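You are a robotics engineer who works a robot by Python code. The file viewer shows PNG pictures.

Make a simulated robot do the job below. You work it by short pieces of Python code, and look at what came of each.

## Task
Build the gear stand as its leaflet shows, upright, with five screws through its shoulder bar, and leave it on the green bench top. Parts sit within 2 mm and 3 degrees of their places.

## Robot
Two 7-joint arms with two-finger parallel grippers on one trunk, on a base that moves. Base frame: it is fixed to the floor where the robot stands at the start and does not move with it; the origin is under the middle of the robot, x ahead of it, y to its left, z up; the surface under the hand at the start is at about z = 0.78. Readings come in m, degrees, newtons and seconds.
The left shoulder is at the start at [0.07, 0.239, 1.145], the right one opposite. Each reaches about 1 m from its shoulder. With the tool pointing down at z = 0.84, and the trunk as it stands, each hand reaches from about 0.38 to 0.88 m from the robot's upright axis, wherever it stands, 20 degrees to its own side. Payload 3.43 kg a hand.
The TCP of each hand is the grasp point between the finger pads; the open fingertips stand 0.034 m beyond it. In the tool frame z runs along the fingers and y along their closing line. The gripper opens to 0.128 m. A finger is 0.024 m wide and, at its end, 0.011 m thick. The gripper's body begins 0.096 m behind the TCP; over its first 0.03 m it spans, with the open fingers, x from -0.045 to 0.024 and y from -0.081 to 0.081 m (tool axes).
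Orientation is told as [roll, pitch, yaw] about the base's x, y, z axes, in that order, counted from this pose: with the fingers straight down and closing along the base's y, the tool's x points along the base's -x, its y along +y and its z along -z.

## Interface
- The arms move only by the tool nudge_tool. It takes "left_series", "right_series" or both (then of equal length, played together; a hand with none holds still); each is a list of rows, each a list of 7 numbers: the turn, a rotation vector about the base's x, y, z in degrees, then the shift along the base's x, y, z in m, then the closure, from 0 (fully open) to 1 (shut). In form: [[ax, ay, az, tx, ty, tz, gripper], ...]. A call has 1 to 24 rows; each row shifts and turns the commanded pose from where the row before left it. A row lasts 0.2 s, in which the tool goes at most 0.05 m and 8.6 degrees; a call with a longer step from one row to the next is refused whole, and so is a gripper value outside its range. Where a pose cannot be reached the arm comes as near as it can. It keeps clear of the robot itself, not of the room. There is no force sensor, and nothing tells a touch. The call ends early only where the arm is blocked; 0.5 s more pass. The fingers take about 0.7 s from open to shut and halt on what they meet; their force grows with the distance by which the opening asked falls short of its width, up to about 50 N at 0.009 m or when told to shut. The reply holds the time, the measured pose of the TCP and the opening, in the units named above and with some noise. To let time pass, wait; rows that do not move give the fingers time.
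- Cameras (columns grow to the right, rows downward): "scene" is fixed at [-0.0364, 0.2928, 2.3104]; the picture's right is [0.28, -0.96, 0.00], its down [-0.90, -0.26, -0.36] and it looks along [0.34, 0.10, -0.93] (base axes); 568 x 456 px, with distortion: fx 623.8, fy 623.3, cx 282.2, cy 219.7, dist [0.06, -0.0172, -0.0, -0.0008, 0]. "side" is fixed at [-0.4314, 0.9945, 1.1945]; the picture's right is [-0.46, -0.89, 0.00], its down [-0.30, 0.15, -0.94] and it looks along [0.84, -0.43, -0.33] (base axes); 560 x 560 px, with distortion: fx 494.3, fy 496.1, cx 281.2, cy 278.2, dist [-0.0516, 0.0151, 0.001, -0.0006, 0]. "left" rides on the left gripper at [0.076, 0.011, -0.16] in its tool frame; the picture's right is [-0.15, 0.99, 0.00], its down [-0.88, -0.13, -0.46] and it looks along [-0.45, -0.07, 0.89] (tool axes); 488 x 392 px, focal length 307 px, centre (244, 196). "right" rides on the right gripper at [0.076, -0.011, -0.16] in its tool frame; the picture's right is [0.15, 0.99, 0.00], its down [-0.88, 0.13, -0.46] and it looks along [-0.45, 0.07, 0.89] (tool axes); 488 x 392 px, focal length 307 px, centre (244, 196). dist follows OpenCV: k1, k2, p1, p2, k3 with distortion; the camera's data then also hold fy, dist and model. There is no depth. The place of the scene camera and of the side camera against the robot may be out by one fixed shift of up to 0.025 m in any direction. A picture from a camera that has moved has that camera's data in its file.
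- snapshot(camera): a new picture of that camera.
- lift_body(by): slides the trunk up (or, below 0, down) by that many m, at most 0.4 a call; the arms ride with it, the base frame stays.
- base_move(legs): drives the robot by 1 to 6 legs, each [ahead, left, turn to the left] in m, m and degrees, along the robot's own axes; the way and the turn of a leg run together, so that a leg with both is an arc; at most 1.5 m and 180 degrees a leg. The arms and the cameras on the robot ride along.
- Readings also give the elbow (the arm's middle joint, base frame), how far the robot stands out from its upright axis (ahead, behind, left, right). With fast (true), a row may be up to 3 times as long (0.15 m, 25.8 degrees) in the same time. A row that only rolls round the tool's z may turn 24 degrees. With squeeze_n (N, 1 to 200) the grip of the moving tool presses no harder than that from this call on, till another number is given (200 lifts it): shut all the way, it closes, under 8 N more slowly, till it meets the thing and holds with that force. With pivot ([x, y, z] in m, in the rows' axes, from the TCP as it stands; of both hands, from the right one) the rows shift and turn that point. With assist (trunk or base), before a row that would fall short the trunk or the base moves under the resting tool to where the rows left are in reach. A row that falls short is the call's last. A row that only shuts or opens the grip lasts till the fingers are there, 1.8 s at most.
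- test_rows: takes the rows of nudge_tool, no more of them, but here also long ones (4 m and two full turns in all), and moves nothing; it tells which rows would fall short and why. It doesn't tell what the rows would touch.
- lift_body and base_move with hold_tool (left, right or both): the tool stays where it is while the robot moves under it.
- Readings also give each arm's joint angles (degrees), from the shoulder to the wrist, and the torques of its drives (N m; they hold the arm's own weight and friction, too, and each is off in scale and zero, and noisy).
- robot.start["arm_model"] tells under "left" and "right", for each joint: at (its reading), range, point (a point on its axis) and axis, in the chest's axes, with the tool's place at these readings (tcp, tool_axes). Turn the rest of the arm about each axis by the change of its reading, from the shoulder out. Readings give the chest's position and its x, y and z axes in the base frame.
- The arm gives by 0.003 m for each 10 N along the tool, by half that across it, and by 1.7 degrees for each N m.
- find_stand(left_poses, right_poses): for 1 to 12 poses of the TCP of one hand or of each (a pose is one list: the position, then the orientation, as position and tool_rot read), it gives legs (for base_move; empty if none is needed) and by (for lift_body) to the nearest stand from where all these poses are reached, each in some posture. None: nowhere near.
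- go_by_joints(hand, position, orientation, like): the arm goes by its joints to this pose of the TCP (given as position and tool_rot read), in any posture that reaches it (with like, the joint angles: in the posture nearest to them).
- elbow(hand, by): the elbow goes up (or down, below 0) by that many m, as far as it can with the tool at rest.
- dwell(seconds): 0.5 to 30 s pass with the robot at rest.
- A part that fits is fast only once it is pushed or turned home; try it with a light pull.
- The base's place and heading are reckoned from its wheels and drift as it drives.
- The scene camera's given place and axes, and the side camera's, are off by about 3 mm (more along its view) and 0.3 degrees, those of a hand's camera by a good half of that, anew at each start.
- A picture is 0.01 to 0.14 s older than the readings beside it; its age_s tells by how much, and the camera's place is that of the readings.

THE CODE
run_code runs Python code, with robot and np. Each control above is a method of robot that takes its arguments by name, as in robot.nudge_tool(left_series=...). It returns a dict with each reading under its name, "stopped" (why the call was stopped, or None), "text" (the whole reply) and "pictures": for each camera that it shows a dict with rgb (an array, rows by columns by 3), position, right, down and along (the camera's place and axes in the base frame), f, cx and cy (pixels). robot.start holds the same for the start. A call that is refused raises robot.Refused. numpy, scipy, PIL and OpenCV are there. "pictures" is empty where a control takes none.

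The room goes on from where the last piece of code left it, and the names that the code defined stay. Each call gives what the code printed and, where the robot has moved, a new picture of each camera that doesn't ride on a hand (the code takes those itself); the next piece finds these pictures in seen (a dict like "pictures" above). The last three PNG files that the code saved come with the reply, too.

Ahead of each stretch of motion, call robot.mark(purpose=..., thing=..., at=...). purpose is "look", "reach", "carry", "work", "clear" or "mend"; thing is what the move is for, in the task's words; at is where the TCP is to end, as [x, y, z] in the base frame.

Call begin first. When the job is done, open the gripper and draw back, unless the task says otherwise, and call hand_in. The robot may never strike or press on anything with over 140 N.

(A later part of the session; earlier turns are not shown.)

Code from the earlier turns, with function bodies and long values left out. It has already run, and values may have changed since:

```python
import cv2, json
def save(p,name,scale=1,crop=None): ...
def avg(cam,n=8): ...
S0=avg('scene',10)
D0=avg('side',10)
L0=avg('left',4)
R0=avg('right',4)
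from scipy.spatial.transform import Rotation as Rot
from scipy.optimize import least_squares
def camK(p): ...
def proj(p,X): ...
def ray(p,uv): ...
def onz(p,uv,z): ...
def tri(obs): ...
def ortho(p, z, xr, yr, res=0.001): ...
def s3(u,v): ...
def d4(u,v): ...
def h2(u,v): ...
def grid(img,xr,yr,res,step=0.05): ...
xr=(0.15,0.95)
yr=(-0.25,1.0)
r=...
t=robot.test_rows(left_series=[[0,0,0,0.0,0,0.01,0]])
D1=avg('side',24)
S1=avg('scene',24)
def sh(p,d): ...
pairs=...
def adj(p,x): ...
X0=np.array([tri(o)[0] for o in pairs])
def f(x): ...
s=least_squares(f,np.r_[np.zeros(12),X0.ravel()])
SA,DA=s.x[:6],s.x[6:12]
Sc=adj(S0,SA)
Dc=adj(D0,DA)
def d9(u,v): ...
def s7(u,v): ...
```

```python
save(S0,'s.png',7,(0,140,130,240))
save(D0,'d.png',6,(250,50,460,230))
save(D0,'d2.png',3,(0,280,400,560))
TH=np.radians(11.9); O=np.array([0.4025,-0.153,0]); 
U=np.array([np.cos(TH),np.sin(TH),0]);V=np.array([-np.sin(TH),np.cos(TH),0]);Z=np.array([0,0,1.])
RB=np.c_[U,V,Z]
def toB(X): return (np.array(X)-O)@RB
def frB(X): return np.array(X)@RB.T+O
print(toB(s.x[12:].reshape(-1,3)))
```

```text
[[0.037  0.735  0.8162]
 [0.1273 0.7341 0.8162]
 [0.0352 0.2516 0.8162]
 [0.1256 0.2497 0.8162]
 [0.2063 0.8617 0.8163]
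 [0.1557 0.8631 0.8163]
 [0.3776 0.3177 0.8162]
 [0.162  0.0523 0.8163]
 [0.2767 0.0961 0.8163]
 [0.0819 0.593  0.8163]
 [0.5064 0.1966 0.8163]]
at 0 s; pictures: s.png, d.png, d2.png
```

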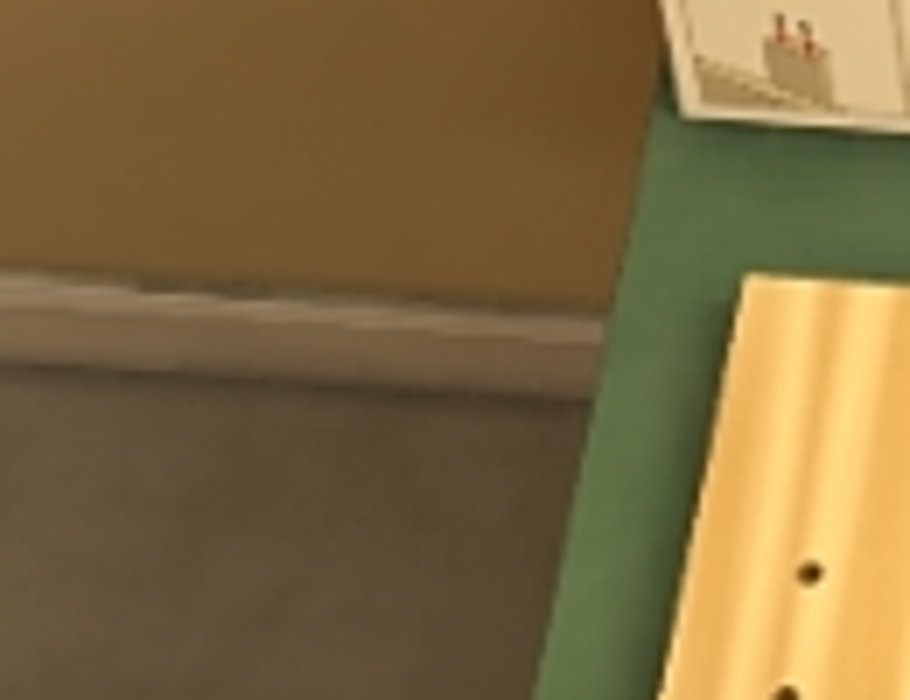

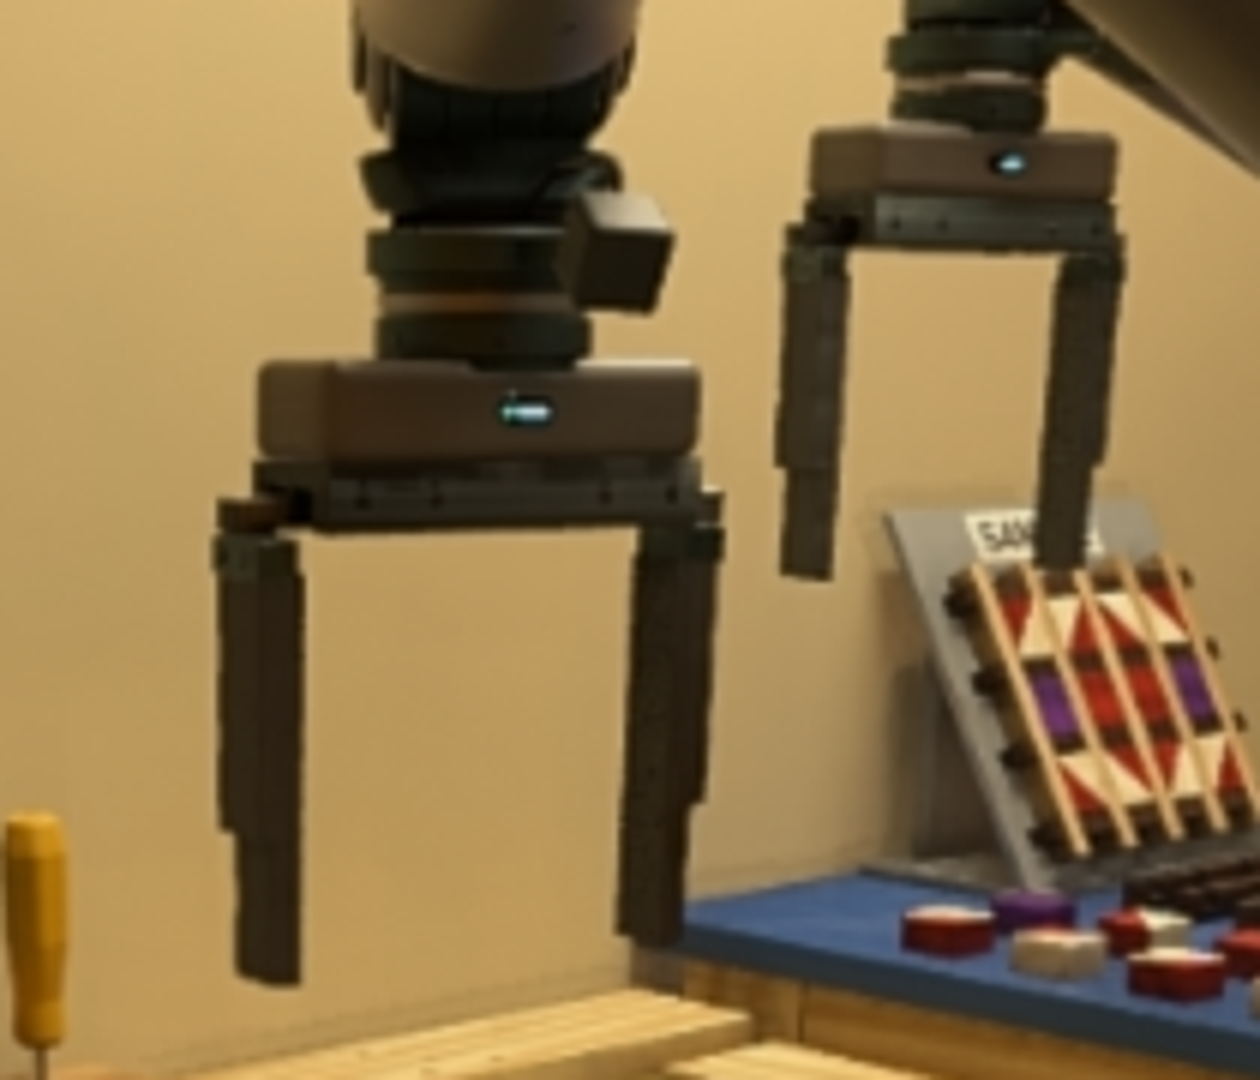

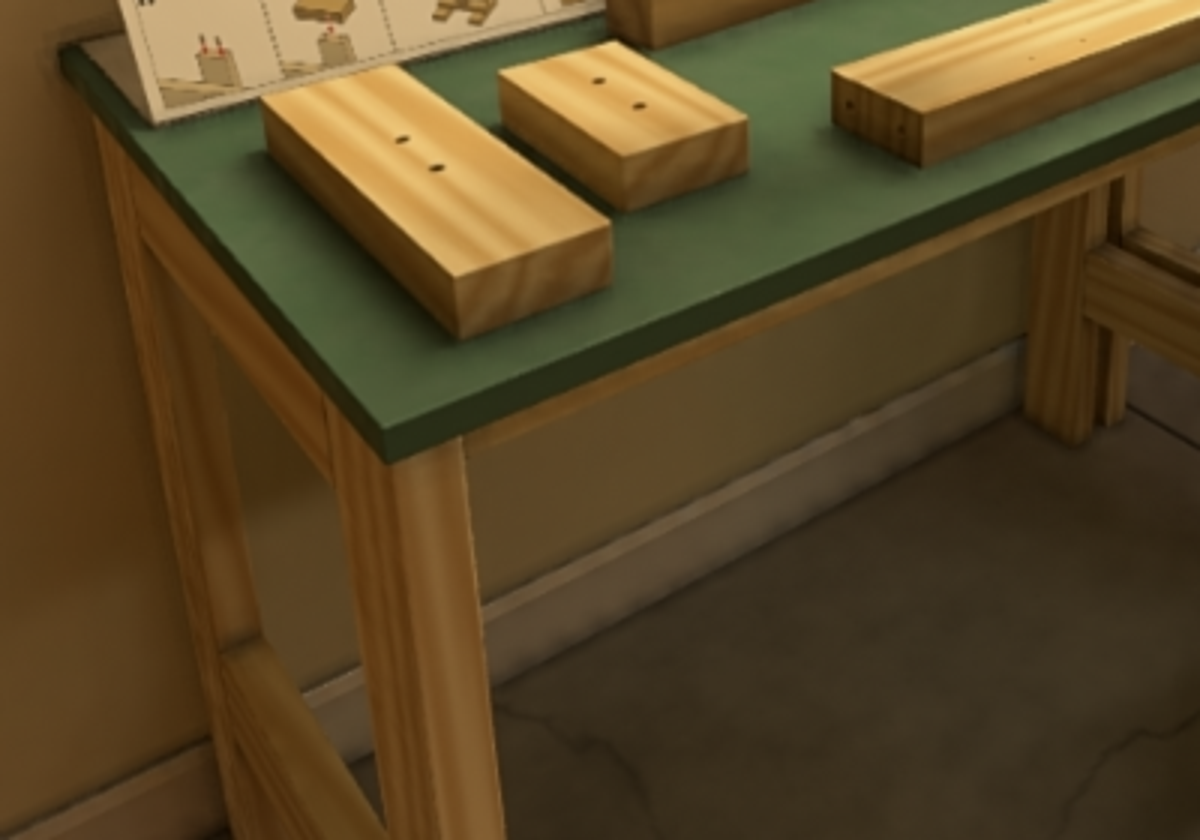

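```python
def sA(u,v): return ((u+.5)/7-.5,(v+.5)/7+140-.5)
def dA(u,v): return ((u+.5)/3-.5,(v+.5)/3+280-.5)
def line_uz(obs):
    A=[];b=[]
    for p,uv in obs:
        c,v=ray(p,uv); c=toB(c); v=v[0]@RB
        n=np.array([v[2],-v[0]]); n/=np.linalg.norm(n); A.append(n); b.append(n@c[[0,2]])
    x=np.linalg.lstsq(np.array(A),np.array(b),rcond=None)[0]; return x,np.array(A)@x-b
print('skirt foot',line_uz([(Sc,sA(10,364)),(Sc,sA(580,402)),(Dc,dA(500,683)),(Dc,dA(1015,409))]))
print('skirt top back',line_uz([(Sc,sA(10,268)),(Sc,sA(580,314)),(Dc,dA(490,603)),(Dc,dA(1015,339))]))
print('bench BL',toB(onz(Dc,dA(60,50),0.778)),'FL',toB(onz(Dc,dA(385,432),0.778)))
print('bench back',toB(onz(Sc,[s7(420,232),s7(1000,268)],0.778)))
print('shoulder bar',toB(onz(Sc,[s3(884,199),s3(879,290),s3(1119,256)],0.816)))
AM=robot.start['arm_model']
def fk(h,q,pts=False):
    m=AM[h]; R=np.eye(3); t=np.zeros(3); P=[];A=[]
    for i in range(7):
        a=np.array(m['axis'][i]);a=a/np.linalg.norm(a);p=np.array(m['point'][i])
        P.append(R@p+t);A.append(R@a)
        Ri=Rot.from_rotvec(a*np.radians(q[i]-m['at'][i])).as_matrix()
        t=t+R@(p-Ri@p);R=R@Ri
    T0=np.array(m['tool_axes']).T; u,_,vt=np.linalg.svd(T0);T0=u@vt
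    return (R@np.array(m['tcp'])+t,R@T0,np.array(P),np.array(A))
for h in ('left','right'):
    p,R,P,A=fk(h,AM[h]['at']); print(p+robot.start['chest position'],P)
    print(fk(h,[0,0,0,0,0,0,0]))
```

```text
skirt foot (array([0.587 , 0.0001]), array([ 0.0001, -0.0001,  0.0011, -0.0011]))
skirt top back (array([0.6045, 0.0923]), array([ 0.0023, -0.0022, -0.0011,  0.0011]))
bench BL [[0.5991 1.0994 0.778 ]] FL [[-0.0053  1.1011  0.778 ]]
bench back [[0.5958 0.6654 0.778 ]
 [0.5953 0.4339 0.778 ]]
shoulder bar [[0.5784 0.4314 0.816 ]
 [0.4854 0.4323 0.816 ]
 [0.5339 0.2203 0.816 ]]
[0.342  0.4977 1.0356] [[0.0664 0.1606 0.0009]
 [0.0664 0.2368 0.0011]
 [0.0457 0.3504 0.0575]
 [0.0297 0.6202 0.1914]
 [0.1391 0.5969 0.1795]
 [0.3368 0.4938 0.1277]
 [0.3371 0.494  0.0727]]
(array([ 0.0697,  0.2393, -0.9998]), array([[-1.    ,  0.0001,  0.0032],
       [ 0.0001,  1.    ,  0.0024],
       [-0.0032,  0.0024, -1.    ]]), array([[ 0.0664,  0.1606,  0.0009],
       [ 0.0664,  0.2368,  0.0011],
       [ 0.0668,  0.2371, -0.1274],
       [ 0.1004,  0.2379, -0.4272],
       [ 0.0682,  0.2382, -0.5349],
       [ 0.069 ,  0.2388, -0.7638],
       [ 0.0691,  0.2389, -0.8188]]), array([[ 0.    , -1.    , -0.0023],
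       [ 1.    , -0.    ,  0.0032],
       [-0.0031, -0.0024,  1.    ],
       [ 0.    , -1.    , -0.0024],
       [-0.0032, -0.0024,  1.    ],
       [ 0.    , -1.    , -0.0024],
       [-0.0032, -0.0024,  1.    ]]))
[0.5802 0.111  1.1228] [[ 0.0664 -0.166   0.0002]
 [ 0.0664 -0.2421  0.    ]
 [ 0.1934 -0.2345  0.018 ]
 [ 0.4862 -0.1868  0.0729]
 [ 0.5364 -0.0972  0.1189]
 [ 0.575   0.107   0.2149]
 [ 0.5752  0.1072  0.1599]]
(array([ 0.0695, -0.2397, -1.001 ]), array([[-1.    , -0.0002,  0.0031],
       [-0.0002,  1.    ,  0.0023],
       [-0.0031,  0.0023, -1.    ]]), array([[ 0.0664, -0.166 ,  0.0002],
       [ 0.0664, -0.2421,  0.    ],
       [ 0.0668, -0.2419, -0.1285],
       [ 0.1004, -0.2411, -0.4283],
       [ 0.068 , -0.2409, -0.5361],
       [ 0.0687, -0.2404, -0.765 ],
       [ 0.0689, -0.2401, -0.82  ]]), array([[ 0.    , -1.    , -0.0023],
       [-1.    ,  0.    , -0.0031],
       [ 0.0032,  0.0023, -1.    ],
       [ 0.    , -1.    , -0.0024],
       [ 0.0032,  0.0024, -1.    ],
       [ 0.0002, -1.    , -0.0023],
       [ 0.0031,  0.0023, -1.    ]]))
at 0 s; pictures: none, as the robot has not moved
```

```python
R0m=np.array([[-1,0,0],[0,1,0],[0,0,-1.]])
def rpy(r,p,y): return Rot.from_euler('xyz',[r,p,y],degrees=True).as_matrix()@R0m
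def torpy(R): return Rot.from_matrix(R@R0m.T).as_euler('xyz',degrees=True)
def Rz(a): return Rot.from_euler('z',a,degrees=True).as_matrix()
def Rax(ax,a): ax=np.array(ax,float); return Rot.from_rotvec(ax/np.linalg.norm(ax)*np.radians(a)).as_matrix()
_M={}
for h in ('left','right'):
    p,R,P,A=fk(h,[0]*7); _M[h]=(p,R,P,A,np.array(AM[h]['range']))
def rod(a,t):
    K=np.array([[0,-a[2],a[1]],[a[2],0,-a[0]],[-a[1],a[0],0]]); return np.eye(3)+np.sin(t)*K+(1-np.cos(t))*K@K
def fk2(h,q):
    p0,T0,P0,A0,_=_M[h]; R=np.eye(3);t=np.zeros(3);P=np.zeros((7,3));A=np.zeros((7,3))
    for i in range(7):
        P[i]=R@P0[i]+t;A[i]=R@A0[i];Ri=rod(A0[i],np.radians(q[i]));t=t+R@(P0[i]-Ri@P0[i]);R=R@Ri
    return R@p0+t,R@T0,P,A
def ik(h,p,R,q0,iters=60,null=0.0):
    q=np.array(q0,float); rg=_M[h][4]; lo,hi=rg[:,0]+2,rg[:,1]-2
    for it in range(iters):
        pc,Rc,P,A=fk2(h,q); e=np.r_[p-pc,0.3*Rot.from_matrix(R@Rc.T).as_rotvec()]
        if np.linalg.norm(e)<1e-4 and (null==0 or it>25): break
        J=np.r_[np.cross(A,pc-P).T,0.3*A.T]
        w=np.ones(7)
        for k in range(2):
            Jw=J*w; dq=w*(Jw.T@np.linalg.solve(Jw@Jw.T+1e-4*np.eye(6),e))
            w=np.where(((q<=lo+1e-6)&(dq<0))|((q>=hi-1e-6)&(dq>0)),0,w)
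        if null and it<25:
            g=-((q-(lo+hi)/2)/((hi-lo)/2))**5; dq+=null*(g-J.T@np.linalg.solve(J@J.T+1e-6*np.eye(6),J@g))
        dq=np.degrees(dq); m=np.abs(dq).max()
        if m>20: dq*=20/m
        q=np.clip(q+dq,lo,hi)
    pc,Rc,P,A=fk2(h,q); e=np.r_[p-pc,0.3*Rot.from_matrix(R@Rc.T).as_rotvec()]
    return q,np.linalg.norm(e),P
def chk(name,h,pB,RBt,stand,zc,q0=None):
    # pose in bench frame, stand (u,v) facing the bench
    p=np.array(pB)-np.array([stand[0]+0.005,stand[1],zc])
    best=None
    for s0 in ([q0] if q0 is not None else [[40,60,-30,90,90,-70,0],[60,30,-60,80,70,-90,40],[20,30,0,90,0,0,0],[90,60,-60,80,90,-90,-40]]):
        q,e,P=ik(h,p,RBt,s0,null=0.3)
        rg=_M[h][4]; mg=np.min(np.minimum(q-rg[:,0],rg[:,1]-q))
        sc=e*1e4-min(mg,25)
        if best is None or sc<best[0]: best=(sc,q,e,mg,P)
    sc,q,e,mg,P=best
    print('%-18s %-5s err %.4f margin %4.0f'%(name,h,e,mg),np.round(q),'elbow',np.round(P[3]+[stand[0],stand[1],zc],2)); return q
st=(-0.27,0.44)
for n,h,p,R,zc in [('shoulder pick','right',(0.517,0.222,0.825),rpy(0,0,90),1.144),('shoulder pick','right',(0.517,0.222,0.825),rpy(0,0,-90),1.144),('shoulder place','right',(0.082,0.593,0.86),rpy(0,0,0),1.144),
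 ('rack','left',(0.34,0.57,0.875),rpy(0,0,0),1.144),('screw set','left',(0.057,0.593,0.9),rpy(0,0,0),1.144),('driver','left',(0.495,0.59,0.97),rpy(0,0,0),1.144),('drive','left',(0.057,0.593,1.05),rpy(0,0,0),1.144),
 ('foot R','right',(0.30,0.096,0.825),rpy(0,0,0),1.144),('foot L','left',(0.17,1.0,0.825),rpy(0,0,0),1.144),
 ('hold','right',(0.2,0.45,0.985),rpy(90,0,0)@Rz(90),1.4),('hold','right',(0.2,0.45,0.985),rpy(90,0,0)@Rz(-90),1.4),
 ('top','left',(0.2,0.45,1.32),rpy(0,0,0),1.4),('top drive','left',(0.2,0.45,1.5),rpy(0,0,0),1.4),('top drive','left',(0.2,0.45,1.5),rpy(0,0,0),1.45),('near end','left',(0.07,0.45,1.38),rpy(0,0,0),1.4),('rack','left',(0.34,0.57,0.875),rpy(0,0,0),1.4)]:
    chk(n,h,p,R,st,zc)
```

```text
shoulder pick      right err 0.0000 margin   29 [ 82.  20. -86.  50.  83. -86. -60.] elbow [0.21 0.08 1.09]
shoulder pick      right err 0.0000 margin   26 [ 79.  20. -80.  51.  78. -89. 120.] elbow [0.2  0.08 1.07]
shoulder place     right err 0.0000 margin   15 [ 91.  -8. -99. 112.  88. -82. 120.] elbow [0.22 0.29 1.15]
rack               left  err 0.0000 margin   30 [ 90.  31. -95.  99.  89. -85.  68.] elbow [0.18 0.87 1.14]
screw set          left  err 0.0421 margin    2 [ 92.  37. -95. 142.  93. -87. 105.] elbow [0.16 0.91 1.16]
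driver             left  err 0.0000 margin   23 [ 96.  18. -93.  58.  95. -92.  40.] elbow [0.21 0.78 1.19]
drive              left  err 0.0156 margin    2 [118.  39. -90. 142. 119. -84. 101.] elbow [0.11 0.92 1.31]
foot R             right err 0.0000 margin   30 [ 79.  56. -88. 106.  82. -85.  50.] elbow [ 0.06 -0.14  1.1 ]
foot L             left  err 0.0000 margin   34 [ 59.  87. -72. 110.  84. -79.  24.] elbow [-0.15  1.1   1.13]
hold               right err 0.0000 margin   42 [  9.  19. -27.  93. 109. -63.  93.] elbow [-0.11  0.07  1.  ]
hold               right err 0.0000 margin   40 [  8.  17. -24.  93. 107. -66. -86.] elbow [-0.12  0.08  0.99]
top                left  err 0.0000 margin   29 [114.  19. -93. 113. 113. -86.  92.] elbow [0.18 0.79 1.57]
top drive          left  err 0.0000 margin   16 [129.  17. -89.  95. 129. -99.  81.] elbow [0.12 0.77 1.67]
top drive          left  err 0.0000 margin   21 [125.  18. -89. 101. 125. -94.  85.] elbow [0.14 0.78 1.69]
near end           left  err 0.0000 margin   18 [123.  18. -85. 126. 125. -84. 108.] elbow [0.14 0.78 1.63]
rack               left  err 0.0000 margin   38 [ 59.  26. -86.  83.  63. -77.  59.] elbow [0.14 0.83 1.2 ]
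at 0 s; pictures: none, as the robot has not moved
```

```python
HS=('left','right')
ST={'r':robot.start}; CMD={}; GR={'left':0.0,'right':0.0}; LOG=[]
def meas(h,r=None):
    r=r or ST['r']; return np.array(r[h+'_position'],float),rpy(*r[h+'_tool_rot'])
def sync(hs=HS):
    for h in hs: CMD[h]=meas(h)
sync()
def gp(gap): return float(np.clip(1-gap/0.128,0,1))
def rv(R): return Rot.from_matrix(R).as_rotvec()
def ex(v): return Rot.from_rotvec(v).as_matrix()
def lerp(a,b,t): return (a[0]+(b[0]-a[0])*t, ex(rv(b[1]@a[1].T)*t)@a[1], a[2]+(b[2]-a[2])*t)
def cost(a,b): return max(np.linalg.norm(b[0]-a[0])/0.05,np.degrees(np.linalg.norm(rv(b[1]@a[1].T)))/8.6)
def dense(h,wps,blend=0.4):
    W=[(CMD[h][0],CMD[h][1],GR[h])]
    for w in wps: W.append((np.array(w[0],float),w[1],W[-1][2] if len(w)<3 or w[2] is None else w[2]))
    out=[W[0]]; cur=W[0]
    for i in range(1,len(W)):
        if i<len(W)-1:
            c1,c2=cost(W[i-1],W[i]),cost(W[i],W[i+1]); m=min(c1,c2)
            a=lerp(W[i],W[i-1],blend*min(1,2*m/max(c1,1e-9))); b=lerp(W[i],W[i+1],blend*min(1,2*m/max(c2,1e-9)))
            out+=[lerp(cur,a,t) for t in np.linspace(0,1,25)[1:]]
            out+=[lerp(lerp(a,W[i],t),lerp(W[i],b,t),t) for t in np.linspace(0,1,15)[1:]]; cur=b
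        else: out+=[lerp(cur,W[i],t) for t in np.linspace(0,1,25)[1:]]
    s=np.r_[0,np.cumsum([cost(a,b)+1e-6 for a,b in zip(out[:-1],out[1:])])]
    return out,s
def profile(n):
    k=np.arange(n); w=np.minimum(1,np.minimum((k+1)/2.2,(n-k)/2.8)); return np.cumsum(w)/w.sum(),w.max()/w.sum()
def plan(speed=0.9,n=None,blend=0.4,**kw):
    D={h:dense(h,w,blend) for h,w in kw.items() if w}
    L=max(s[-1] for o,s in D.values())
    if n is None:
        n=1
        while profile(n)[1]*L>speed: n+=1
    fr=profile(n)[0]; P={}
    for h,(o,s) in D.items():
        P[h]=[o[0]]
        for f_ in fr:
            x=min(f_*s[-1],s[-1]); i=min(np.searchsorted(s,x,side='right')-1,len(s)-2)
            P[h].append(lerp(o[i],o[i+1],(x-s[i])/(s[i+1]-s[i])))
    return P
def rows(P): return [list(map(float,np.r_[np.degrees(rv(b[1]@a[1].T)),b[0]-a[0],np.clip(b[2],0,1)])) for a,b in zip(P[:-1],P[1:])]
def status(hs=HS):
    r=ST['r']
    for h in hs:
        p,R=meas(h); 
        print(h,'B',toB(p),'rpyB',np.round(torpy(RB.T@R),1),'gap',r[h+'_finger_gap'],'| meas-cmd mm',np.round((p-CMD[h][0])@RB*1000,1),'deg',np.round(np.degrees(rv(R@CMD[h][1].T))@RB,2))
        print('   q',r[h+'_joint angles'],'tq',r[h+'_joint torques'])
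def run(P,quiet=False,**opt):
    n=len(next(iter(P.values())))-1; nch=-(-n//24); sz=-(-n//nch)
    for i in range(0,n,sz):
        r=robot.nudge_tool(**{h+'_series':rows(P[h][i:i+sz+1]) for h in P},**opt); ST['r']=r; LOG.append(r['text'])
        for h in P: e=P[h][min(i+sz,n)]; CMD[h]=(e[0],e[1]); GR[h]=float(e[2])
        if r['stopped']:
            print('STOPPED',r['stopped']); print(r['text']); break
    if not quiet: print('t',r['clock'],'rows',n); status(list(P))
    return r
def test(P):
    n=len(next(iter(P.values())))-1; idx=np.unique(np.round(np.linspace(0,n,min(n,24)+1)).astype(int))
    t=robot.test_rows(**{h+'_series':rows([P[h][i] for i in idx]) for h in P}); print('test:',n,'rows:',t['text']); return t['text'].startswith('every row')
def move(speed=0.9,n=None,blend=0.4,quiet=False,opt={},check=True,**kw):
    P=plan(speed,n,blend,**kw)
    if check and not test(P): raise RuntimeError('not in reach')
    return run(P,quiet,**opt)
def grip(quiet=False,opt={},**kw):
    P={h:[(CMD[h][0],CMD[h][1],GR[h]),(CMD[h][0],CMD[h][1],g)] for h,g in kw.items()}
    return run(P,quiet,**opt)
def BP(p,R,g=None): return (frB(p),RB@R,g)
def mark(purpose,thing,pB): robot.mark(purpose=purpose,thing=thing,at=[float(x) for x in frB(pB)])
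PIC={}
def snap(cam,name=None):
    p=robot.snapshot(camera=cam)['pictures'][cam]
    if cam in HS: p['tcp']=meas(cam); p['gap']=ST['r'][cam+'_finger_gap']; p['q']=ST['r'][cam+'_joint angles']
    p['cam']=cam
    if name: PIC[name]=p
    return p
def drive(u,v,hd=0,**opt):
    x,y,a=ST['r']['robot x, y, heading']; t=frB((u,v,0))[:2]-[x,y]; da=np.degrees(TH)+hd-a
    m=np.radians(a+da/2); k=np.sinc(np.radians(da/2)/np.pi)
    leg=[float((t[0]*np.cos(m)+t[1]*np.sin(m))/k),float((-t[0]*np.sin(m)+t[1]*np.cos(m))/k),float(da)]
    r=robot.base_move(legs=[leg],**opt); ST['r']=r; sync(); print(leg,r['stopped'],r['robot x, y, heading'],toB(r['robot x, y, heading'][:2]+[0])); return r
L0['cam']='left';R0['cam']='right';PIC['L0']=L0;PIC['R0']=R0
mark('reach','base bar of the gear stand',(0.32,0.53,1.118))
r=drive(-0.265,0.42); print(r['text'])
save(snap('left','L1'),'l.png',2); save(snap('right','R1'),'r.png',2)
```

```text
[0.07876515410332977, 0.19628765890326, 11.9] None [0.0613, 0.2095, 12.1] [-0.2591  0.4251  0.    ]
clock: 2.1
left_position: [0.2948, 0.7696, 1.0308]
left_tool_rot: [-0.3, 0.2, 11.7]
left_finger_gap: 0.1281
left_joint angles: [20.0, 117.7, -18.2, 129.4, 112.9, -76.8, 27.5]
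left_joint torques: [5.0, 26.01, 11.07, -3.06, 0.22, -0.18, -0.08]
left_elbow: [-0.0331, 0.8293, 1.3317]
right_position: [0.6074, 0.4412, 1.1187]
right_tool_rot: [-0.1, 0.1, 11.7]
right_finger_gap: 0.128
right_joint angles: [97.9, -3.6, -66.1, 73.6, 91.3, -114.6, 79.1]
right_joint torques: [28.48, 1.64, 8.4, 0.8, 0.0, -0.22, -0.06]
right_elbow: [0.5766, 0.1284, 1.2149]
trunk travel left (down, up): [-0.625, 0.315]
robot x, y, heading: [0.0613, 0.2095, 12.1]
stands out: [0.631, 0.299, 0.714, 0.299]
chest position: [0.0634, 0.214, 1.1443]
chest axes: [[0.979, 0.204, -0.0034], [-0.2041, 0.979, -0.0034], [0.0027, 0.004, 1.0]]
at 2 s; pictures: scene, side, l.png, r.png
```

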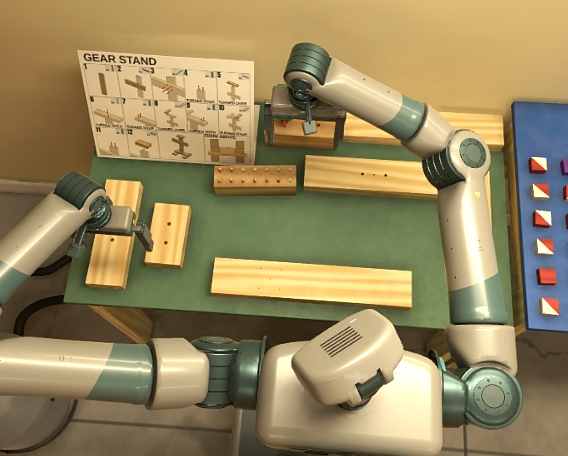

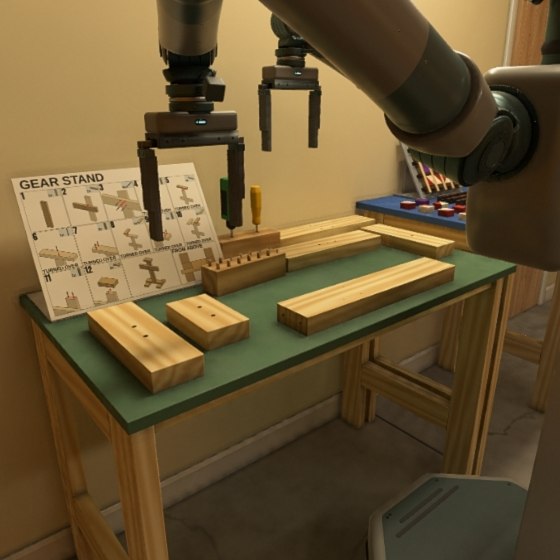

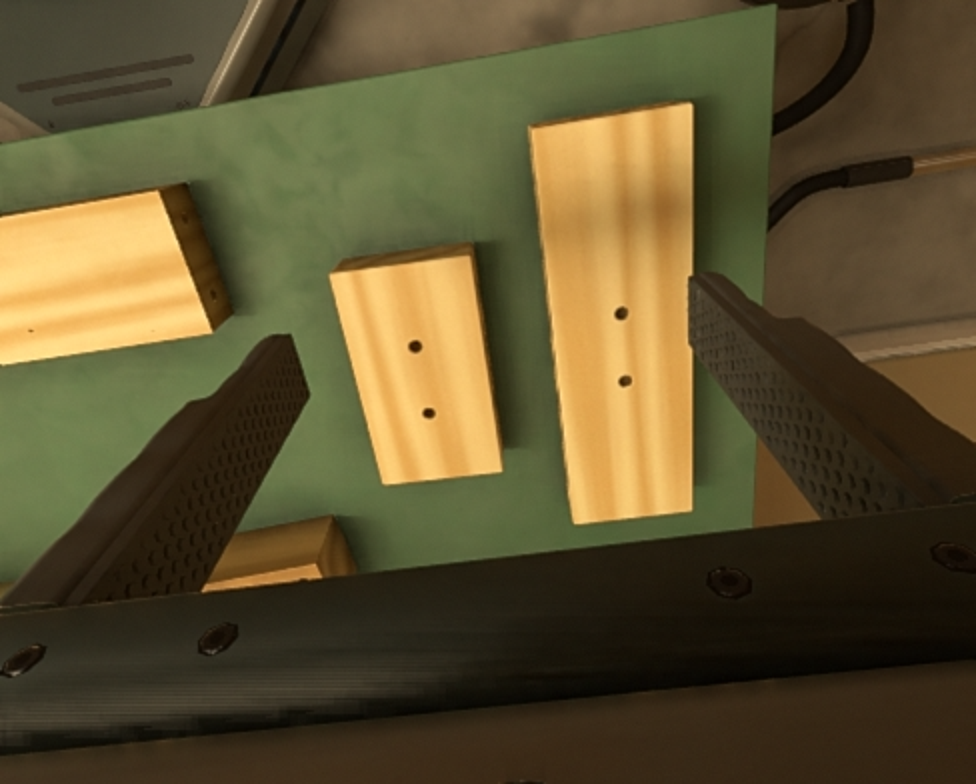

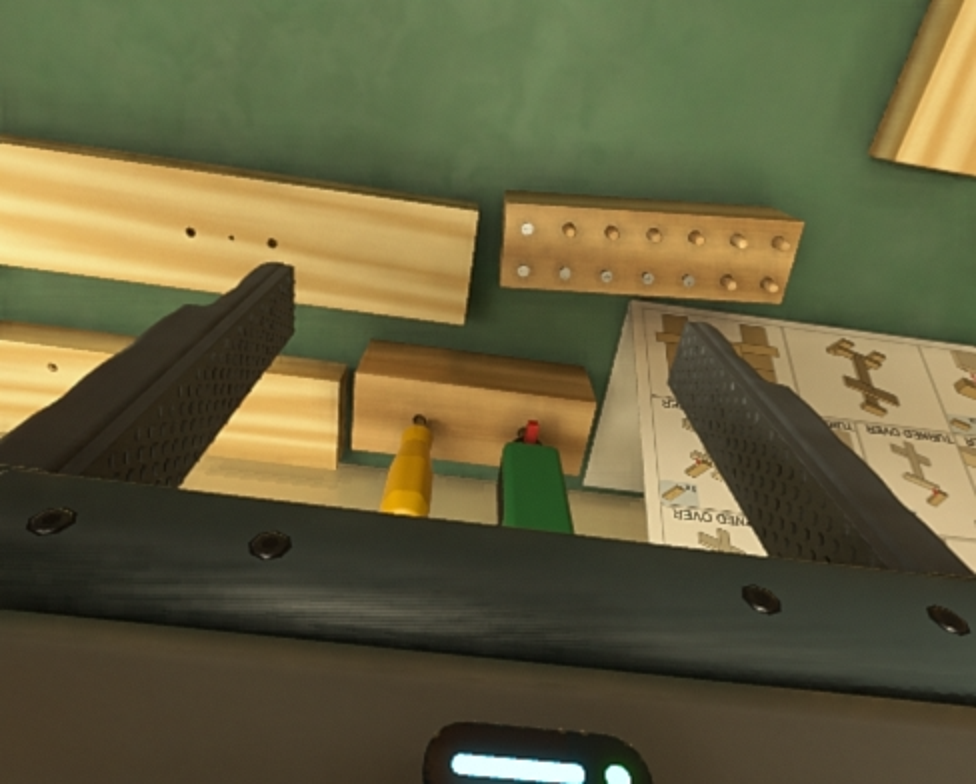

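```python
from scipy.ndimage import map_coordinates, gaussian_filter
PIC['S1']=seen['scene'];PIC['D1']=seen['side']
def blob(p,uv,r=4,ch=0,sign=1,it=3):
    g=p['rgb'][...,ch].astype(float)*sign; u,v=uv
    for k in range(it):
        x0,y0=int(round(u)),int(round(v)); R=int(r+4)
        yy,xx=np.mgrid[y0-R:y0+R+1,x0-R:x0+R+1]; w=g[yy,xx]; d=np.hypot(xx-u,yy-v)
        ring=(d>r+0.5)&(d<r+3); A=np.c_[np.ones(ring.sum()),xx[ring]-u,yy[ring]-v]; c=np.linalg.lstsq(A,w[ring],rcond=None)[0]
        dk=(c[0]+c[1]*(xx-u)+c[2]*(yy-v)-w)*(d<=r+0.5); pk=dk.max()
        m=np.clip((dk/pk-0.15)/0.45,0,1)
        u,v=(m*xx).sum()/m.sum(),(m*yy).sum()/m.sum()
    return np.array([u,v])
def fmask(p):
    # True where the gripper hides the view
    m=np.zeros(p['rgb'].shape[:2],np.uint8)
    if p.get('cam') not in HS: return m>0
    t,R=p['tcp']; g=p['gap']/2
    for s_ in (1,-1):
        pts=np.array([[x,s_*(g+y),z] for x in(-.0135,.0135) for y,z in((-.001,.0355),(.0125,.0355),(-.001,-.1),(.019,-.1),(.019,-.004))])
        cv2.fillConvexPoly(m,cv2.convexHull(np.round(proj(p,pts@R.T+t)).astype(np.int32)),1)
    pts=np.array([[x,y,z] for x in(.025,-.02) for y in(-.075,.075) for z in(-.095,-.12)])
    cv2.fillConvexPoly(m,cv2.convexHull(np.round(proj(p,pts@R.T+t)).astype(np.int32)),1)
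    return cv2.dilate(m,np.ones((5,5),np.uint8))>0
def edgepts(p,A,B,rng=4,step=3,thr=10,pol=0,inside=None,ch=0,trim=0.04):
    # sub-pixel edge points along the projected segment A-B; pol=+1: brighter on the side of 'inside'
    g=p['rgb'][...,ch].astype(float); mk=p.setdefault('mask',None)
    if mk is None: mk=p['mask']=fmask(p)
    K,d,R,c=camK(p); ts=np.linspace(trim,1-trim,200); X=A+(B-A)*ts[:,None]; X=X[(X-c)@R[2]>0.03]
    if len(X)<3: return np.zeros((0,2))
    uv=proj(p,X); T=np.gradient(uv,axis=0); T/=np.linalg.norm(T,axis=1)[:,None]; N=np.c_[-T[:,1],T[:,0]]
    if inside is not None:
        dI=proj(p,X+0.01*(inside-X))-uv; N*=np.sign((dI*N).sum(1))[:,None]
    out=[];last=None;ss=np.arange(-rng-1.5,rng+1.51,0.25); H,W=g.shape
    for q,t,n in zip(uv,T,N):
        if last is not None and np.linalg.norm(q-last)<step: continue
        S=q+ss[:,None]*n
        if S[:,0].min()<2 or S[:,1].min()<2 or S[:,0].max()>W-3 or S[:,1].max()>H-3: continue
        if mk[np.round(S[:,1]).astype(int),np.round(S[:,0]).astype(int)].any(): continue
        last=q
        pr=np.mean([map_coordinates(g,[(S+k*t)[:,1],(S+k*t)[:,0]],order=1) for k in(-1,0,1)],0)
        gr=np.gradient(gaussian_filter(pr,2))*4; gr=np.abs(gr) if pol==0 else gr*pol
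        i=np.argmax(gr[6:-6])+6
        if gr[i]<thr or i in(6,len(gr)-7): continue
        w=np.clip(gr[i-5:i+6]-0.5*gr[i],0,None); out.append(q+n*(w@ss[i-5:i+6])/w.sum())
    return np.array(out).reshape(-1,2)
def linedist(p,uv,A,B):
    c,v=ray(p,uv); n=np.cross(A-c,B-c); n/=np.linalg.norm(n); return (v@n)/(v@np.array(p['along']))*p['f']
def rect(u,v,a,L,W,z):
    R=Rz(a); return frB(np.array([[L/2,W/2,0],[-L/2,W/2,0],[-L/2,-W/2,0],[L/2,-W/2,0]])@R.T+[u,v,z])
def fitrect(ps,x0,free=(0,1,2,3,4),rngs=(7,3,2),show=None,prior=None):
    x=np.array(x0,float); free=list(free)
    for rg in rngs:
        C=rect(*x); E=[(p,i,edgepts(p,C[i],C[(i+1)%4],rg,pol=1,inside=C.mean(0))) for p in ps for i in range(4)]
        E=[e for e in E if len(e[2])>1]
        def f(y):
            xx=x.copy();xx[free]=y;C=rect(*xx)
            return np.concatenate([linedist(p,uv,C[i],C[(i+1)%4]) for p,i,uv in E]+[(y-np.array(x0)[free])*np.array([30,30,.1,30,30,30])[free]])
        s=least_squares(f,x[free],loss='soft_l1',f_scale=0.3,x_scale=np.array([.001,.001,.3,.001,.001,.001])[free]); x[free]=s.x
    if show is not None: print(show,np.round(x,4),'rms px %.2f'%np.sqrt(np.median(s.fun**2)),[(i,len(uv)) for p,i,uv in E])
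    return x,E
ZT=0.816
for n,pn,x0 in [('footL','L1',(0.17,0.998,0,0.28,0.089,ZT)),('cap','L1',(0.181,0.862,0,0.16,0.089,ZT)),('cap','L0',(0.181,0.862,0,0.16,0.089,ZT)),('post','L0',(0.082,0.492,90,0.484,0.089,ZT)),('post','L1',(0.082,0.492,90,0.484,0.089,ZT)),
   ('base','R0',(0.378,0.348,90,0.355,0.089,ZT)),('base','R1',(0.378,0.348,90,0.355,0.089,ZT)),('footR','R0',(0.30,0.096,0,0.28,0.089,ZT))]:
    fitrect([PIC[pn]],x0,show=n+' '+pn)
for n,pn,uvs in [('footL','L1',[(621,313),(625,381)]),('cap','L1',[(415,346),(429,413)]),('cap','L0',[(868,219),(873,296)]),('base','R1',[(190,232),(231,238),(272,243)]),('base','R0',[(613,370),(650,368)]),('footR','R0',[(326,267),(337,326)]),('post','L0',[(426,207),(349,238),(404,261),(457,285),(384,312)])]:
    print(n,pn,toB(onz(PIC[pn],[blob(PIC[pn],h2(*q),4) for q in uvs],ZT))[:,:2].tolist().__repr__()[:0],np.round(toB(onz(PIC[pn],[blob(PIC[pn],h2(*q),4) for q in uvs],ZT))[:,:2],4).tolist())
Sc1=adj(PIC['S1'],SA)
for n,x0 in [('footL',(0.17,0.998,0,0.28,0.089,ZT)),('cap',(0.181,0.862,0,0.16,0.089,ZT)),('post',(0.082,0.492,90,0.484,0.089,ZT)),('base',(0.378,0.348,90,0.355,0.089,ZT)),('footR',(0.30,0.096,0,0.28,0.089,ZT)),('shoulder',(0.531,0.222,90,0.42,0.089,ZT))]:
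    fitrect([Sc,Sc1],x0,show=n+' scene',rngs=(3,2))
```

```text
footL L1 [ 0.17    1.0001 -0.083   0.28    0.0909  0.816 ] rms px 0.11 [(0, 37), (2, 53)]
cap L1 [ 0.1836  0.8647 -0.9103  0.1616  0.0896  0.816 ] rms px 0.05 [(0, 31), (1, 21), (2, 31), (3, 19)]
Traceback (most recent call last):
  File "code11", line 65, in <module>
    fitrect([PIC[pn]],x0,show=n+' '+pn)
    ~~~~~~~^^^^^^^^^^^^^^^^^^^^^^^^^^^^
  File "code11", line 54, in fitrect
    C=rect(*x); E=[(p,i,edgepts(p,C[i],C[(i+1)%4],rg,pol=1,inside=C.mean(0))) for p in ps for i in range(4)]
                        ~~~~~~~^^^^^^^^^^^^^^^^^^^^^^^^^^^^^^^^^^^^^^^^^^^^^
  File "code11", line 28, in edgepts
    if mk is None: mk=p['mask']=fmask(p)
                                ~~~~~^^^
  File "code11", line 18, in fmask
    t,R=p['tcp']; g=p['gap']/2
        ~^^^^^^^
KeyError: 'tcp'
at 2 s; pictures: none, as the robot has not moved
```

```python
for n,h in (('L0','left'),('R0','right')): PIC[n]['tcp']=meas(h,robot.start);PIC[n]['gap']=0.128;PIC[n]['q']=robot.start[h+'_joint angles']
for n,pn,x0 in [('footL','L1',(0.17,0.998,0,0.295,0.089,ZT)),('cap','L0',(0.181,0.862,0,0.16,0.089,ZT)),('post','L0',(0.082,0.492,90,0.484,0.089,ZT)),('post','L1',(0.082,0.492,90,0.484,0.089,ZT)),
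   ('base','R0',(0.378,0.348,90,0.355,0.089,ZT)),('base','R1',(0.378,0.348,90,0.355,0.089,ZT)),('footR','R0',(0.30,0.096,0,0.28,0.089,ZT))]:
    fitrect([PIC[pn]],x0,show=n+' '+pn)
for n,pn,uvs in [('footL','L1',[(621,313),(625,381)]),('cap','L1',[(415,346),(429,413)]),('cap','L0',[(868,219),(873,296)]),('base','R1',[(190,232),(231,238),(272,243)]),('base','R0',[(613,370),(650,368)]),('footR','R0',[(326,267),(337,326)]),('post','L0',[(426,207),(349,238),(404,261),(457,285),(384,312)])]:
    print(n,pn,np.round(toB(onz(PIC[pn],[blob(PIC[pn],h2(*q),4) for q in uvs],ZT))[:,:2],4).tolist())
Sc1=adj(PIC['S1'],SA)
for n,x0 in [('footL',(0.17,0.998,0,0.29,0.089,ZT)),('cap',(0.181,0.862,0,0.16,0.089,ZT)),('post',(0.082,0.492,90,0.484,0.089,ZT)),('base',(0.378,0.348,90,0.355,0.089,ZT)),('footR',(0.30,0.096,0,0.28,0.089,ZT)),('shoulder',(0.531,0.222,90,0.42,0.089,ZT))]:
    fitrect([Sc,Sc1],x0,show=n+' scene',rngs=(3,2))
print(toB(onz(PIC['L1'],[h2(531,127),h2(692,102),h2(692,510),h2(573,523)],ZT)))
print(toB(onz(PIC['R0'],[h2(232,105),h2(361,96),h2(410,445),h2(311,450)],ZT)))
save(PIC['R1']['rgb'][::-1,::-1],'r.png',4,(0,110,330,310))
```

```text
footL L1 [ 0.17    1.0001 -0.0841  0.295   0.0909  0.816 ] rms px 0.10 [(0, 37), (2, 54)]
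cap L0 [ 0.1815  0.8623 -0.9748  0.1615  0.0895  0.816 ] rms px 0.04 [(0, 36), (1, 25), (2, 19), (3, 7)]
post L0 [ 0.0825  0.4923 90.1704  0.4842  0.0909  0.816 ] rms px 0.03 [(0, 86), (2, 58), (3, 24)]
post L1 [ 0.0857  0.4935 90.3558  0.4847  0.0909  0.816 ] rms px 0.04 [(0, 18), (2, 29), (3, 23)]
base R0 [ 0.377   0.3478 90.3734  0.3603  0.0895  0.816 ] rms px 0.08 [(0, 60), (1, 15), (2, 29), (3, 16)]
base R1 [ 0.3801  0.354  90.4492  0.3577  0.0896  0.816 ] rms px 0.07 [(0, 65), (2, 46), (3, 17)]
footR R0 [0.3005 0.0965 0.3177 0.2787 0.0887 0.816 ] rms px 0.07 [(0, 48), (1, 19), (2, 30), (3, 15)]
footL L1 [[0.1552, 1.0003], [0.2039, 1.0004]]
cap L1 [[0.1582, 0.8649], [0.2088, 0.8641]]
cap L0 [[0.1562, 0.8626], [0.2068, 0.8617]]
base R1 [[0.3803, 0.3222], [0.38, 0.3521], [0.3797, 0.3823]]
base R0 [[0.377, 0.318], [0.3766, 0.3478]]
footR R0 [[0.2768, 0.0961], [0.3247, 0.0964]]
post L0 [[0.0569, 0.6175], [0.0569, 0.5664], [0.0823, 0.592], [0.1073, 0.6177], [0.1076, 0.5666]]
footL scene [ 0.174   0.9964 -0.5271  0.2873  0.0892  0.816 ] rms px 0.07 [(0, 32), (1, 2), (2, 25), (3, 11), (0, 28), (1, 2), (2, 25), (3, 11)]
cap scene [ 0.1808  0.8625 -1.4404  0.1595  0.0882  0.816 ] rms px 0.08 [(0, 16), (1, 2), (2, 3), (3, 11), (0, 15), (1, 11), (2, 18), (3, 11)]
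post scene [ 0.081   0.4937 89.878   0.4857  0.0899  0.816 ] rms px 0.07 [(0, 50), (1, 11), (2, 48), (3, 8), (0, 50), (1, 11), (2, 50), (3, 11)]
base scene [ 0.3798  0.348  90.0295  0.3611  0.0896  0.816 ] rms px 0.07 [(0, 40), (1, 10), (2, 36), (3, 10), (0, 40), (1, 2), (2, 37), (3, 10)]
footR scene [ 0.302   0.0959 -0.0201  0.2815  0.0889  0.816 ] rms px 0.12 [(0, 27), (1, 12), (2, 21), (3, 6), (0, 6), (2, 26)]
shoulder scene [ 0.5341  0.2203 89.8706  0.4214  0.0898  0.816 ] rms px 0.11 [(0, 26), (1, 3), (2, 34), (3, 9), (0, 22), (1, 10), (2, 20), (3, 7)]
[[0.0375 0.9563 0.816 ]
 [0.0381 1.0454 0.816 ]
 [0.3206 1.0454 0.816 ]
 [0.3199 0.9552 0.816 ]]
[[0.1618 0.0525 0.816 ]
 [0.1616 0.1411 0.816 ]
 [0.4394 0.1414 0.816 ]
 [0.4393 0.0532 0.816 ]]
at 2 s; pictures: r.png
```

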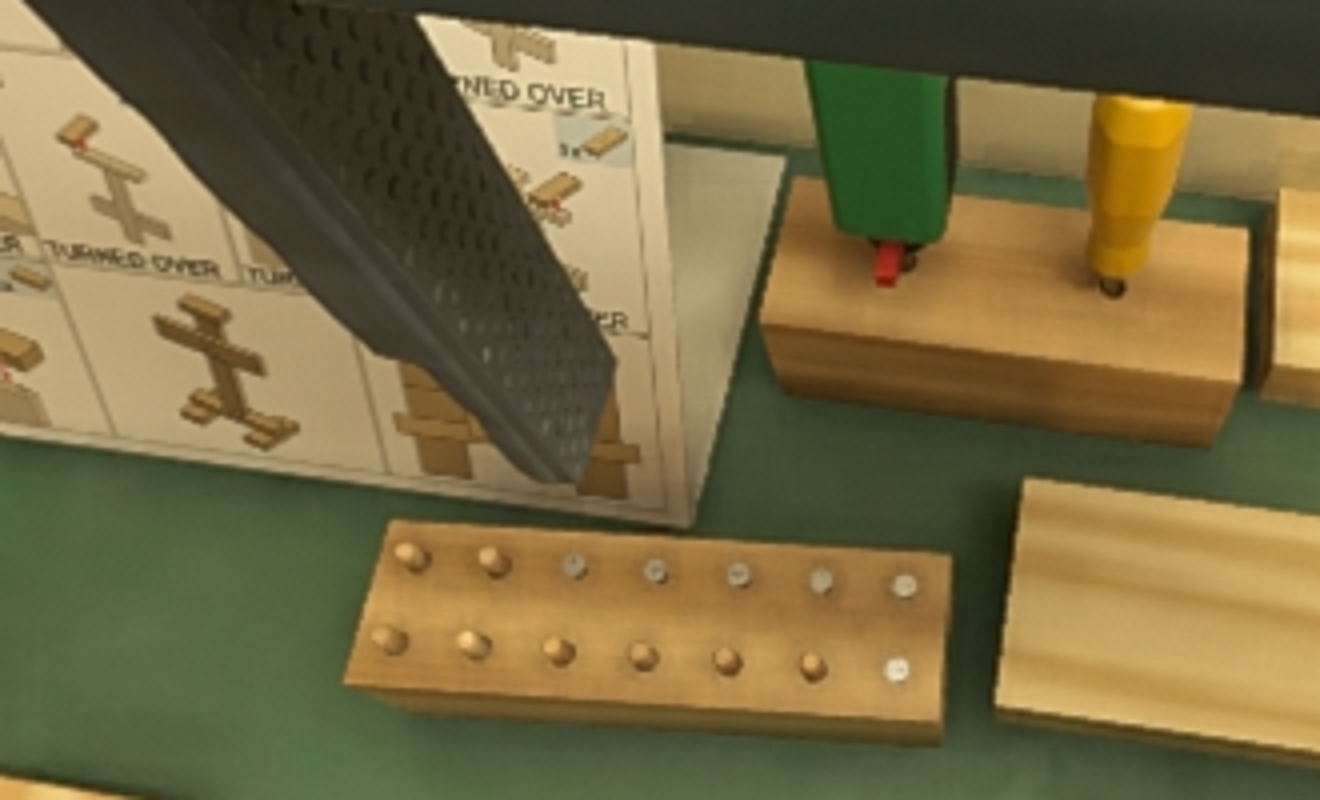

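```python
O0,TH0,RB0=O.copy(),TH,RB.copy()
def setframe(du,dv,da=0,about=(0.3,0.5)):
    # things now read as old + (du,dv) and turned by da about 'about'
    global O,TH,U,V,RB
    c=frB((about[0]+du,about[1]+dv,0)); TH=TH+np.radians(da)
    U=np.array([np.cos(TH),np.sin(TH),0]);V=np.array([-np.sin(TH),np.cos(TH),0]);RB=np.c_[U,V,Z]
    O=c-about[0]*U-about[1]*V
setframe(0.003,0.0035)
def fixcam(p,A):
    q=adj(p,A); M=RB@RB0.T; q['position']=M@(q['position']-O0)+O
    for k in('right','down','along'): q[k]=M@q[k]
    q.pop('mask',None); return q
def simq(h,P,pr=True):
    r=ST['r']; c=np.array(r['chest position']);A=np.array(r['chest axes']).T; q=np.array(r[h+'_joint angles']); out=[]
    for p,R,g in P[h]:
        q,e,PP=ik(h,A.T@(p-c),A.T@R,q); out.append((q,e,toB(PP@A.T+c)))
    if pr:
        Q=np.array([o[0] for o in out]); print(h,'q min',Q.min(0).round(),'max',Q.max(0).round(),'end',Q[-1].round(),'err %.4f'%max(o[1] for o in out),'elbow end',out[-1][2][3].round(2))
    return out
RD=lambda yaw: rpy(0,0,yaw)
RXp=Rax((1,0,0),90); RXm=Rax((1,0,0),-90)
P=plan(right=[BP((0.36,0.38,1.03),RD(60),0.0),BP((0.377,0.328,0.92),RD(90.4),0.05)],left=[BP((0.19,0.58,1.08),RXm@RD(-90),0.0)])
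simq('left',P);simq('right',P);test(P)
```

```text
left q min [ 20.  69. -53. 125. 113. -77. -78.] max [ 53. 117. -18. 136. 159. -36.  27.] end [ 48.  69. -50. 125. 159. -40. -78.] err 0.0000 elbow end [-0.05  1.05  1.04]
right q min [  81.   -4.  -74.   73.   82. -113.  -25.] max [  99.   23.  -68.   91.   93. -102.   78.] end [  81.   23.  -74.   91.   82. -102.  -25.] err 0.0001 elbow end [0.21 0.04 1.09]
test: 18 rows: every row is in reach
at 2 s; pictures: scene, side
```

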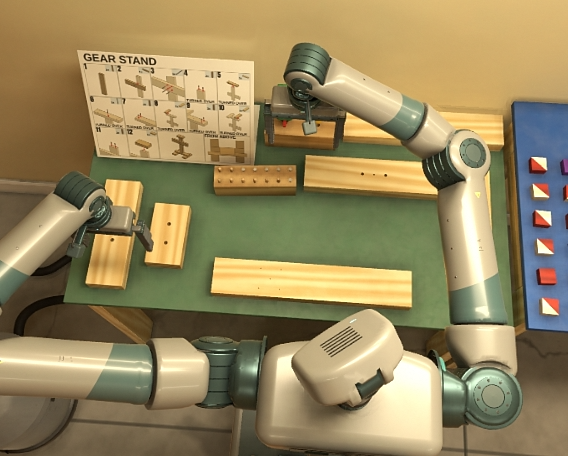

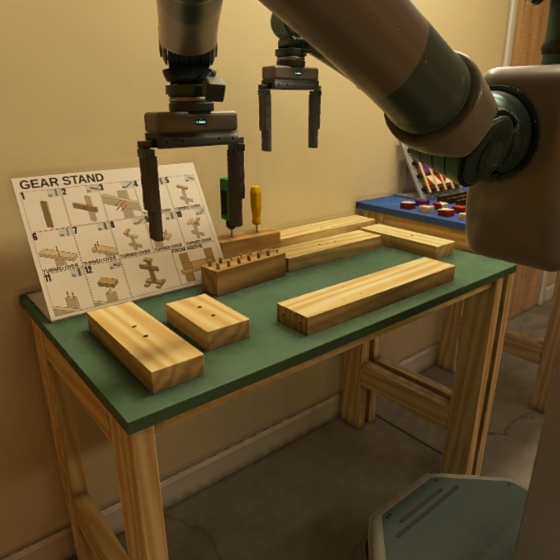

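```python
def simseq(h,wps,q0=None,dz=0,stand=None,n=10,null=0.0,pr=True):
    # waypoints in bench frame
    r=ST['r']; c=toB(r['chest position']); A=RB.T@np.array(r['chest axes']).T
    if stand is not None: c=np.array([stand[0]+0.004,stand[1]+0.003,c[2]]); A=Rz(stand[2] if len(stand)>2 else 0)
    c=c+[0,0,dz]
    q=np.array(r[h+'_joint angles'] if q0 is None else q0,float); p,R,_,_=fk2(h,q); cur=(A@p+c,A@R,0); out=[]
    for w in wps:
        w=(np.array(w[0],float),w[1],0); Q=[];em=0
        for t in np.linspace(0,1,n+1)[1:]:
            p,R,_=lerp(cur,w,t); q,e,PP=ik(h,A.T@(p-c),A.T@R,q,null=null); Q.append(q); em=max(em,e); out.append((q,PP@A.T+c,p,R))
        Q=np.array(Q); rg=_M[h][4]; mg=np.minimum(Q-rg[:,0],rg[:,1]-Q).min(0)
        if pr: print(h[0],np.round(w[0],2),'q',Q[-1].round(),'marg %.0f(j%d)'%(mg.min(),mg.argmin()+1),'min|q6| %.0f'%np.abs(Q[:,5]).min(),'err %.3f'%em,'elb',out[-1][1][3].round(2))
        cur=w
    return q,out
for null in (0,0.1):
  print('null',null)
  _=simseq('left',[((0.19,0.58,1.08),RXm@RD(-90)),((0.19,0.45,1.08),RXm@RD(-90)),((0.30,0.39,1.0),RXm.T@RXm@RD(-90)),((0.36,0.37,0.823),RD(-90))],null=null)
  _=simseq('right',[((0.377,0.328,0.823),RD(90)),((0.33,0.35,0.95),Rax((1,0,0),20)@RD(90)),((0.19,0.405,1.04),RXp@RD(90)),((0.19,0.30,1.04),RXp@RD(90)),((0.3,0.096,0.92),RD(0)),((0.28,0.096,0.823),RD(0)),((0.17,0.405,1.04),RXp@RD(0))],null=null)
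```

```text
null 0
l [0.19 0.58 1.08] q [ 50.  70. -53. 125. 161. -40. -80.] marg 3(j5) min|q6| 35 err 0.000 elb [-0.05  1.06  1.05]
l [0.19 0.45 1.08] q [ 65.  55. -70. 131. 144. -20. -64.] marg 5(j5) min|q6| 20 err 0.000 elb [0.06 0.99 1.04]
l [0.3  0.39 1.  ] q [ 123.    6. -121.   95.  124.  -65.  -18.] marg 15(j4) min|q6| 20 err 0.000 elb [0.18 0.68 1.36]
l [0.36 0.37 0.82] q [ 105.   -1. -129.   80.  116.  -56.  -22.] marg 18(j3) min|q6| 56 err 0.000 elb [0.23 0.63 1.23]
r [0.38 0.33 0.82] q [ 75.  24. -80.  89.  76. -94. -26.] marg 2(j6) min|q6| 94 err 0.000 elb [0.2  0.04 1.04]
r [0.33 0.35 0.95] q [ 77.  31. -66. 103.  90. -90. -21.] marg 21(j6) min|q6| 90 err 0.000 elb [ 0.18 -0.02  1.07]
r [0.19 0.4  1.04] q [ 36.  41. -38. 129. 110. -40. -40.] marg 15(j4) min|q6| 40 err 0.000 elb [ 0.02 -0.08  0.89]
r [0.19 0.3  1.04] q [ 26.  50. -22. 126. 129. -50. -54.] marg 15(j4) min|q6| 41 err 0.000 elb [-0.04 -0.14  0.9 ]
r [0.3  0.1  0.92] q [  70.   53.  -60.  109.   83. -107.   52.] marg 8(j6) min|q6| 41 err 0.000 elb [ 0.08 -0.14  1.06]
r [0.28 0.1  0.82] q [ 60.  55. -64. 112.  75. -98.  52.] marg 9(j6) min|q6| 98 err 0.000 elb [ 0.05 -0.15  1.02]
r [0.17 0.4  1.04] q [ 35.  43. -39. 132. 109. -37.  52.] marg 12(j4) min|q6| 37 err 0.000 elb [ 0.02 -0.09  0.89]
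null 0.1
l [0.19 0.58 1.08] q [ 28.  56. -19. 125. 137. -51. -54.] marg 8(j4) min|q6| 35 err 0.000 elb [-0.05  1.01  0.94]
l [0.19 0.45 1.08] q [ 31.  29. -19. 131. 102. -58. -26.] marg 13(j4) min|q6| 57 err 0.000 elb [0.03 0.86 0.83]
l [0.3  0.39 1.  ] q [104.  12. -95.  95. 104. -87.  -8.] marg 15(j4) min|q6| 61 err 0.000 elb [0.22 0.72 1.25]
l [0.36 0.37 0.82] q [ 85.   7. -97.  80.  87. -82. -16.] marg 29(j6) min|q6| 82 err 0.000 elb [0.24 0.68 1.11]
r [0.38 0.33 0.82] q [ 86.  24. -97.  89.  86. -81. -24.] marg 18(j6) min|q6| 81 err 0.000 elb [0.21 0.04 1.11]
r [0.33 0.35 0.95] q [ 89.  34. -84. 103.  98. -77. -22.] marg 34(j6) min|q6| 77 err 0.000 elb [ 0.18 -0.03  1.14]
r [0.19 0.4  1.04] q [ 34.  39. -34. 129. 108. -43. -38.] marg 15(j4) min|q6| 43 err 0.000 elb [ 0.02 -0.07  0.87]
r [0.19 0.3  1.04] q [ 20.  33.  -5. 126. 116. -68. -41.] marg 15(j4) min|q6| 47 err 0.000 elb [-0.04 -0.05  0.82]
r [0.3  0.1  0.92] q [ 90.  56. -88. 109.  90. -92.  53.] marg 13(j4) min|q6| 62 err 0.000 elb [ 0.07 -0.15  1.14]
r [0.28 0.1  0.82] q [ 81.  57. -92. 112.  82. -83.  55.] marg 26(j6) min|q6| 83 err 0.000 elb [ 0.06 -0.16  1.1 ]
r [0.17 0.4  1.04] q [ 35.  43. -39. 132. 109. -37.  52.] marg 12(j4) min|q6| 37 err 0.000 elb [ 0.02 -0.09  0.89]
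at 2 s; pictures: none, as the robot has not moved
```

```python
mark('reach','base bar',(0.377,0.328,0.92))
P=plan(right=[BP((0.36,0.38,1.03),RD(60),0.0),BP((0.377,0.328,0.92),RD(90.4),0.0)],left=[BP((0.25,0.58,1.15),RXm@RD(-90),0.0)])
simq('left',P)
if test(P): r=run(P); print(r['left_elbow'],toB(r['left_elbow']),toB(r['right_elbow']))
save(snap('left','L2'),'l.png',2); save(snap('right','R2'),'r.png',2)
```

```text
left q min [ 20.  52. -27. 116. 113. -77. -48.] max [ 45. 117. -18. 131. 137. -49.  27.] end [ 45.  52. -25. 116. 137. -54. -48.] err 0.0000 elbow end [0.02 0.99 0.97]
test: 18 rows: every row is in reach
t 7.0 rows 18
right B [0.3754 0.3244 0.9205] rpyB [ 0.1  0.2 90.1] gap 0.128 | meas-cmd mm [-1.6 -3.6  0.5] deg [-0.2  0.1 -0.3]
   q [89.4, 25.2, -86.8, 91.9, 89.4, -93.0, -23.6] tq [29.11, 0.57, 9.91, 0.79, -0.06, -0.14, -0.11]
left B [0.2503 0.5782 1.1527] rpyB [-151.8  -89.8   61.8] gap 0.1281 | meas-cmd mm [ 0.3 -1.8  2.7] deg [-0.18  0.09 -0.  ]
   q [44.3, 51.5, -23.5, 116.6, 135.9, -54.9, -45.9] tq [17.75, 14.23, 11.19, 0.56, 0.72, 0.54, -0.03]
[0.2227, 0.8236, 0.9661] [0.0224 0.9892 0.9661] [0.2079 0.0308 1.142 ]
at 7 s; pictures: scene, side, l.png, r.png
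```

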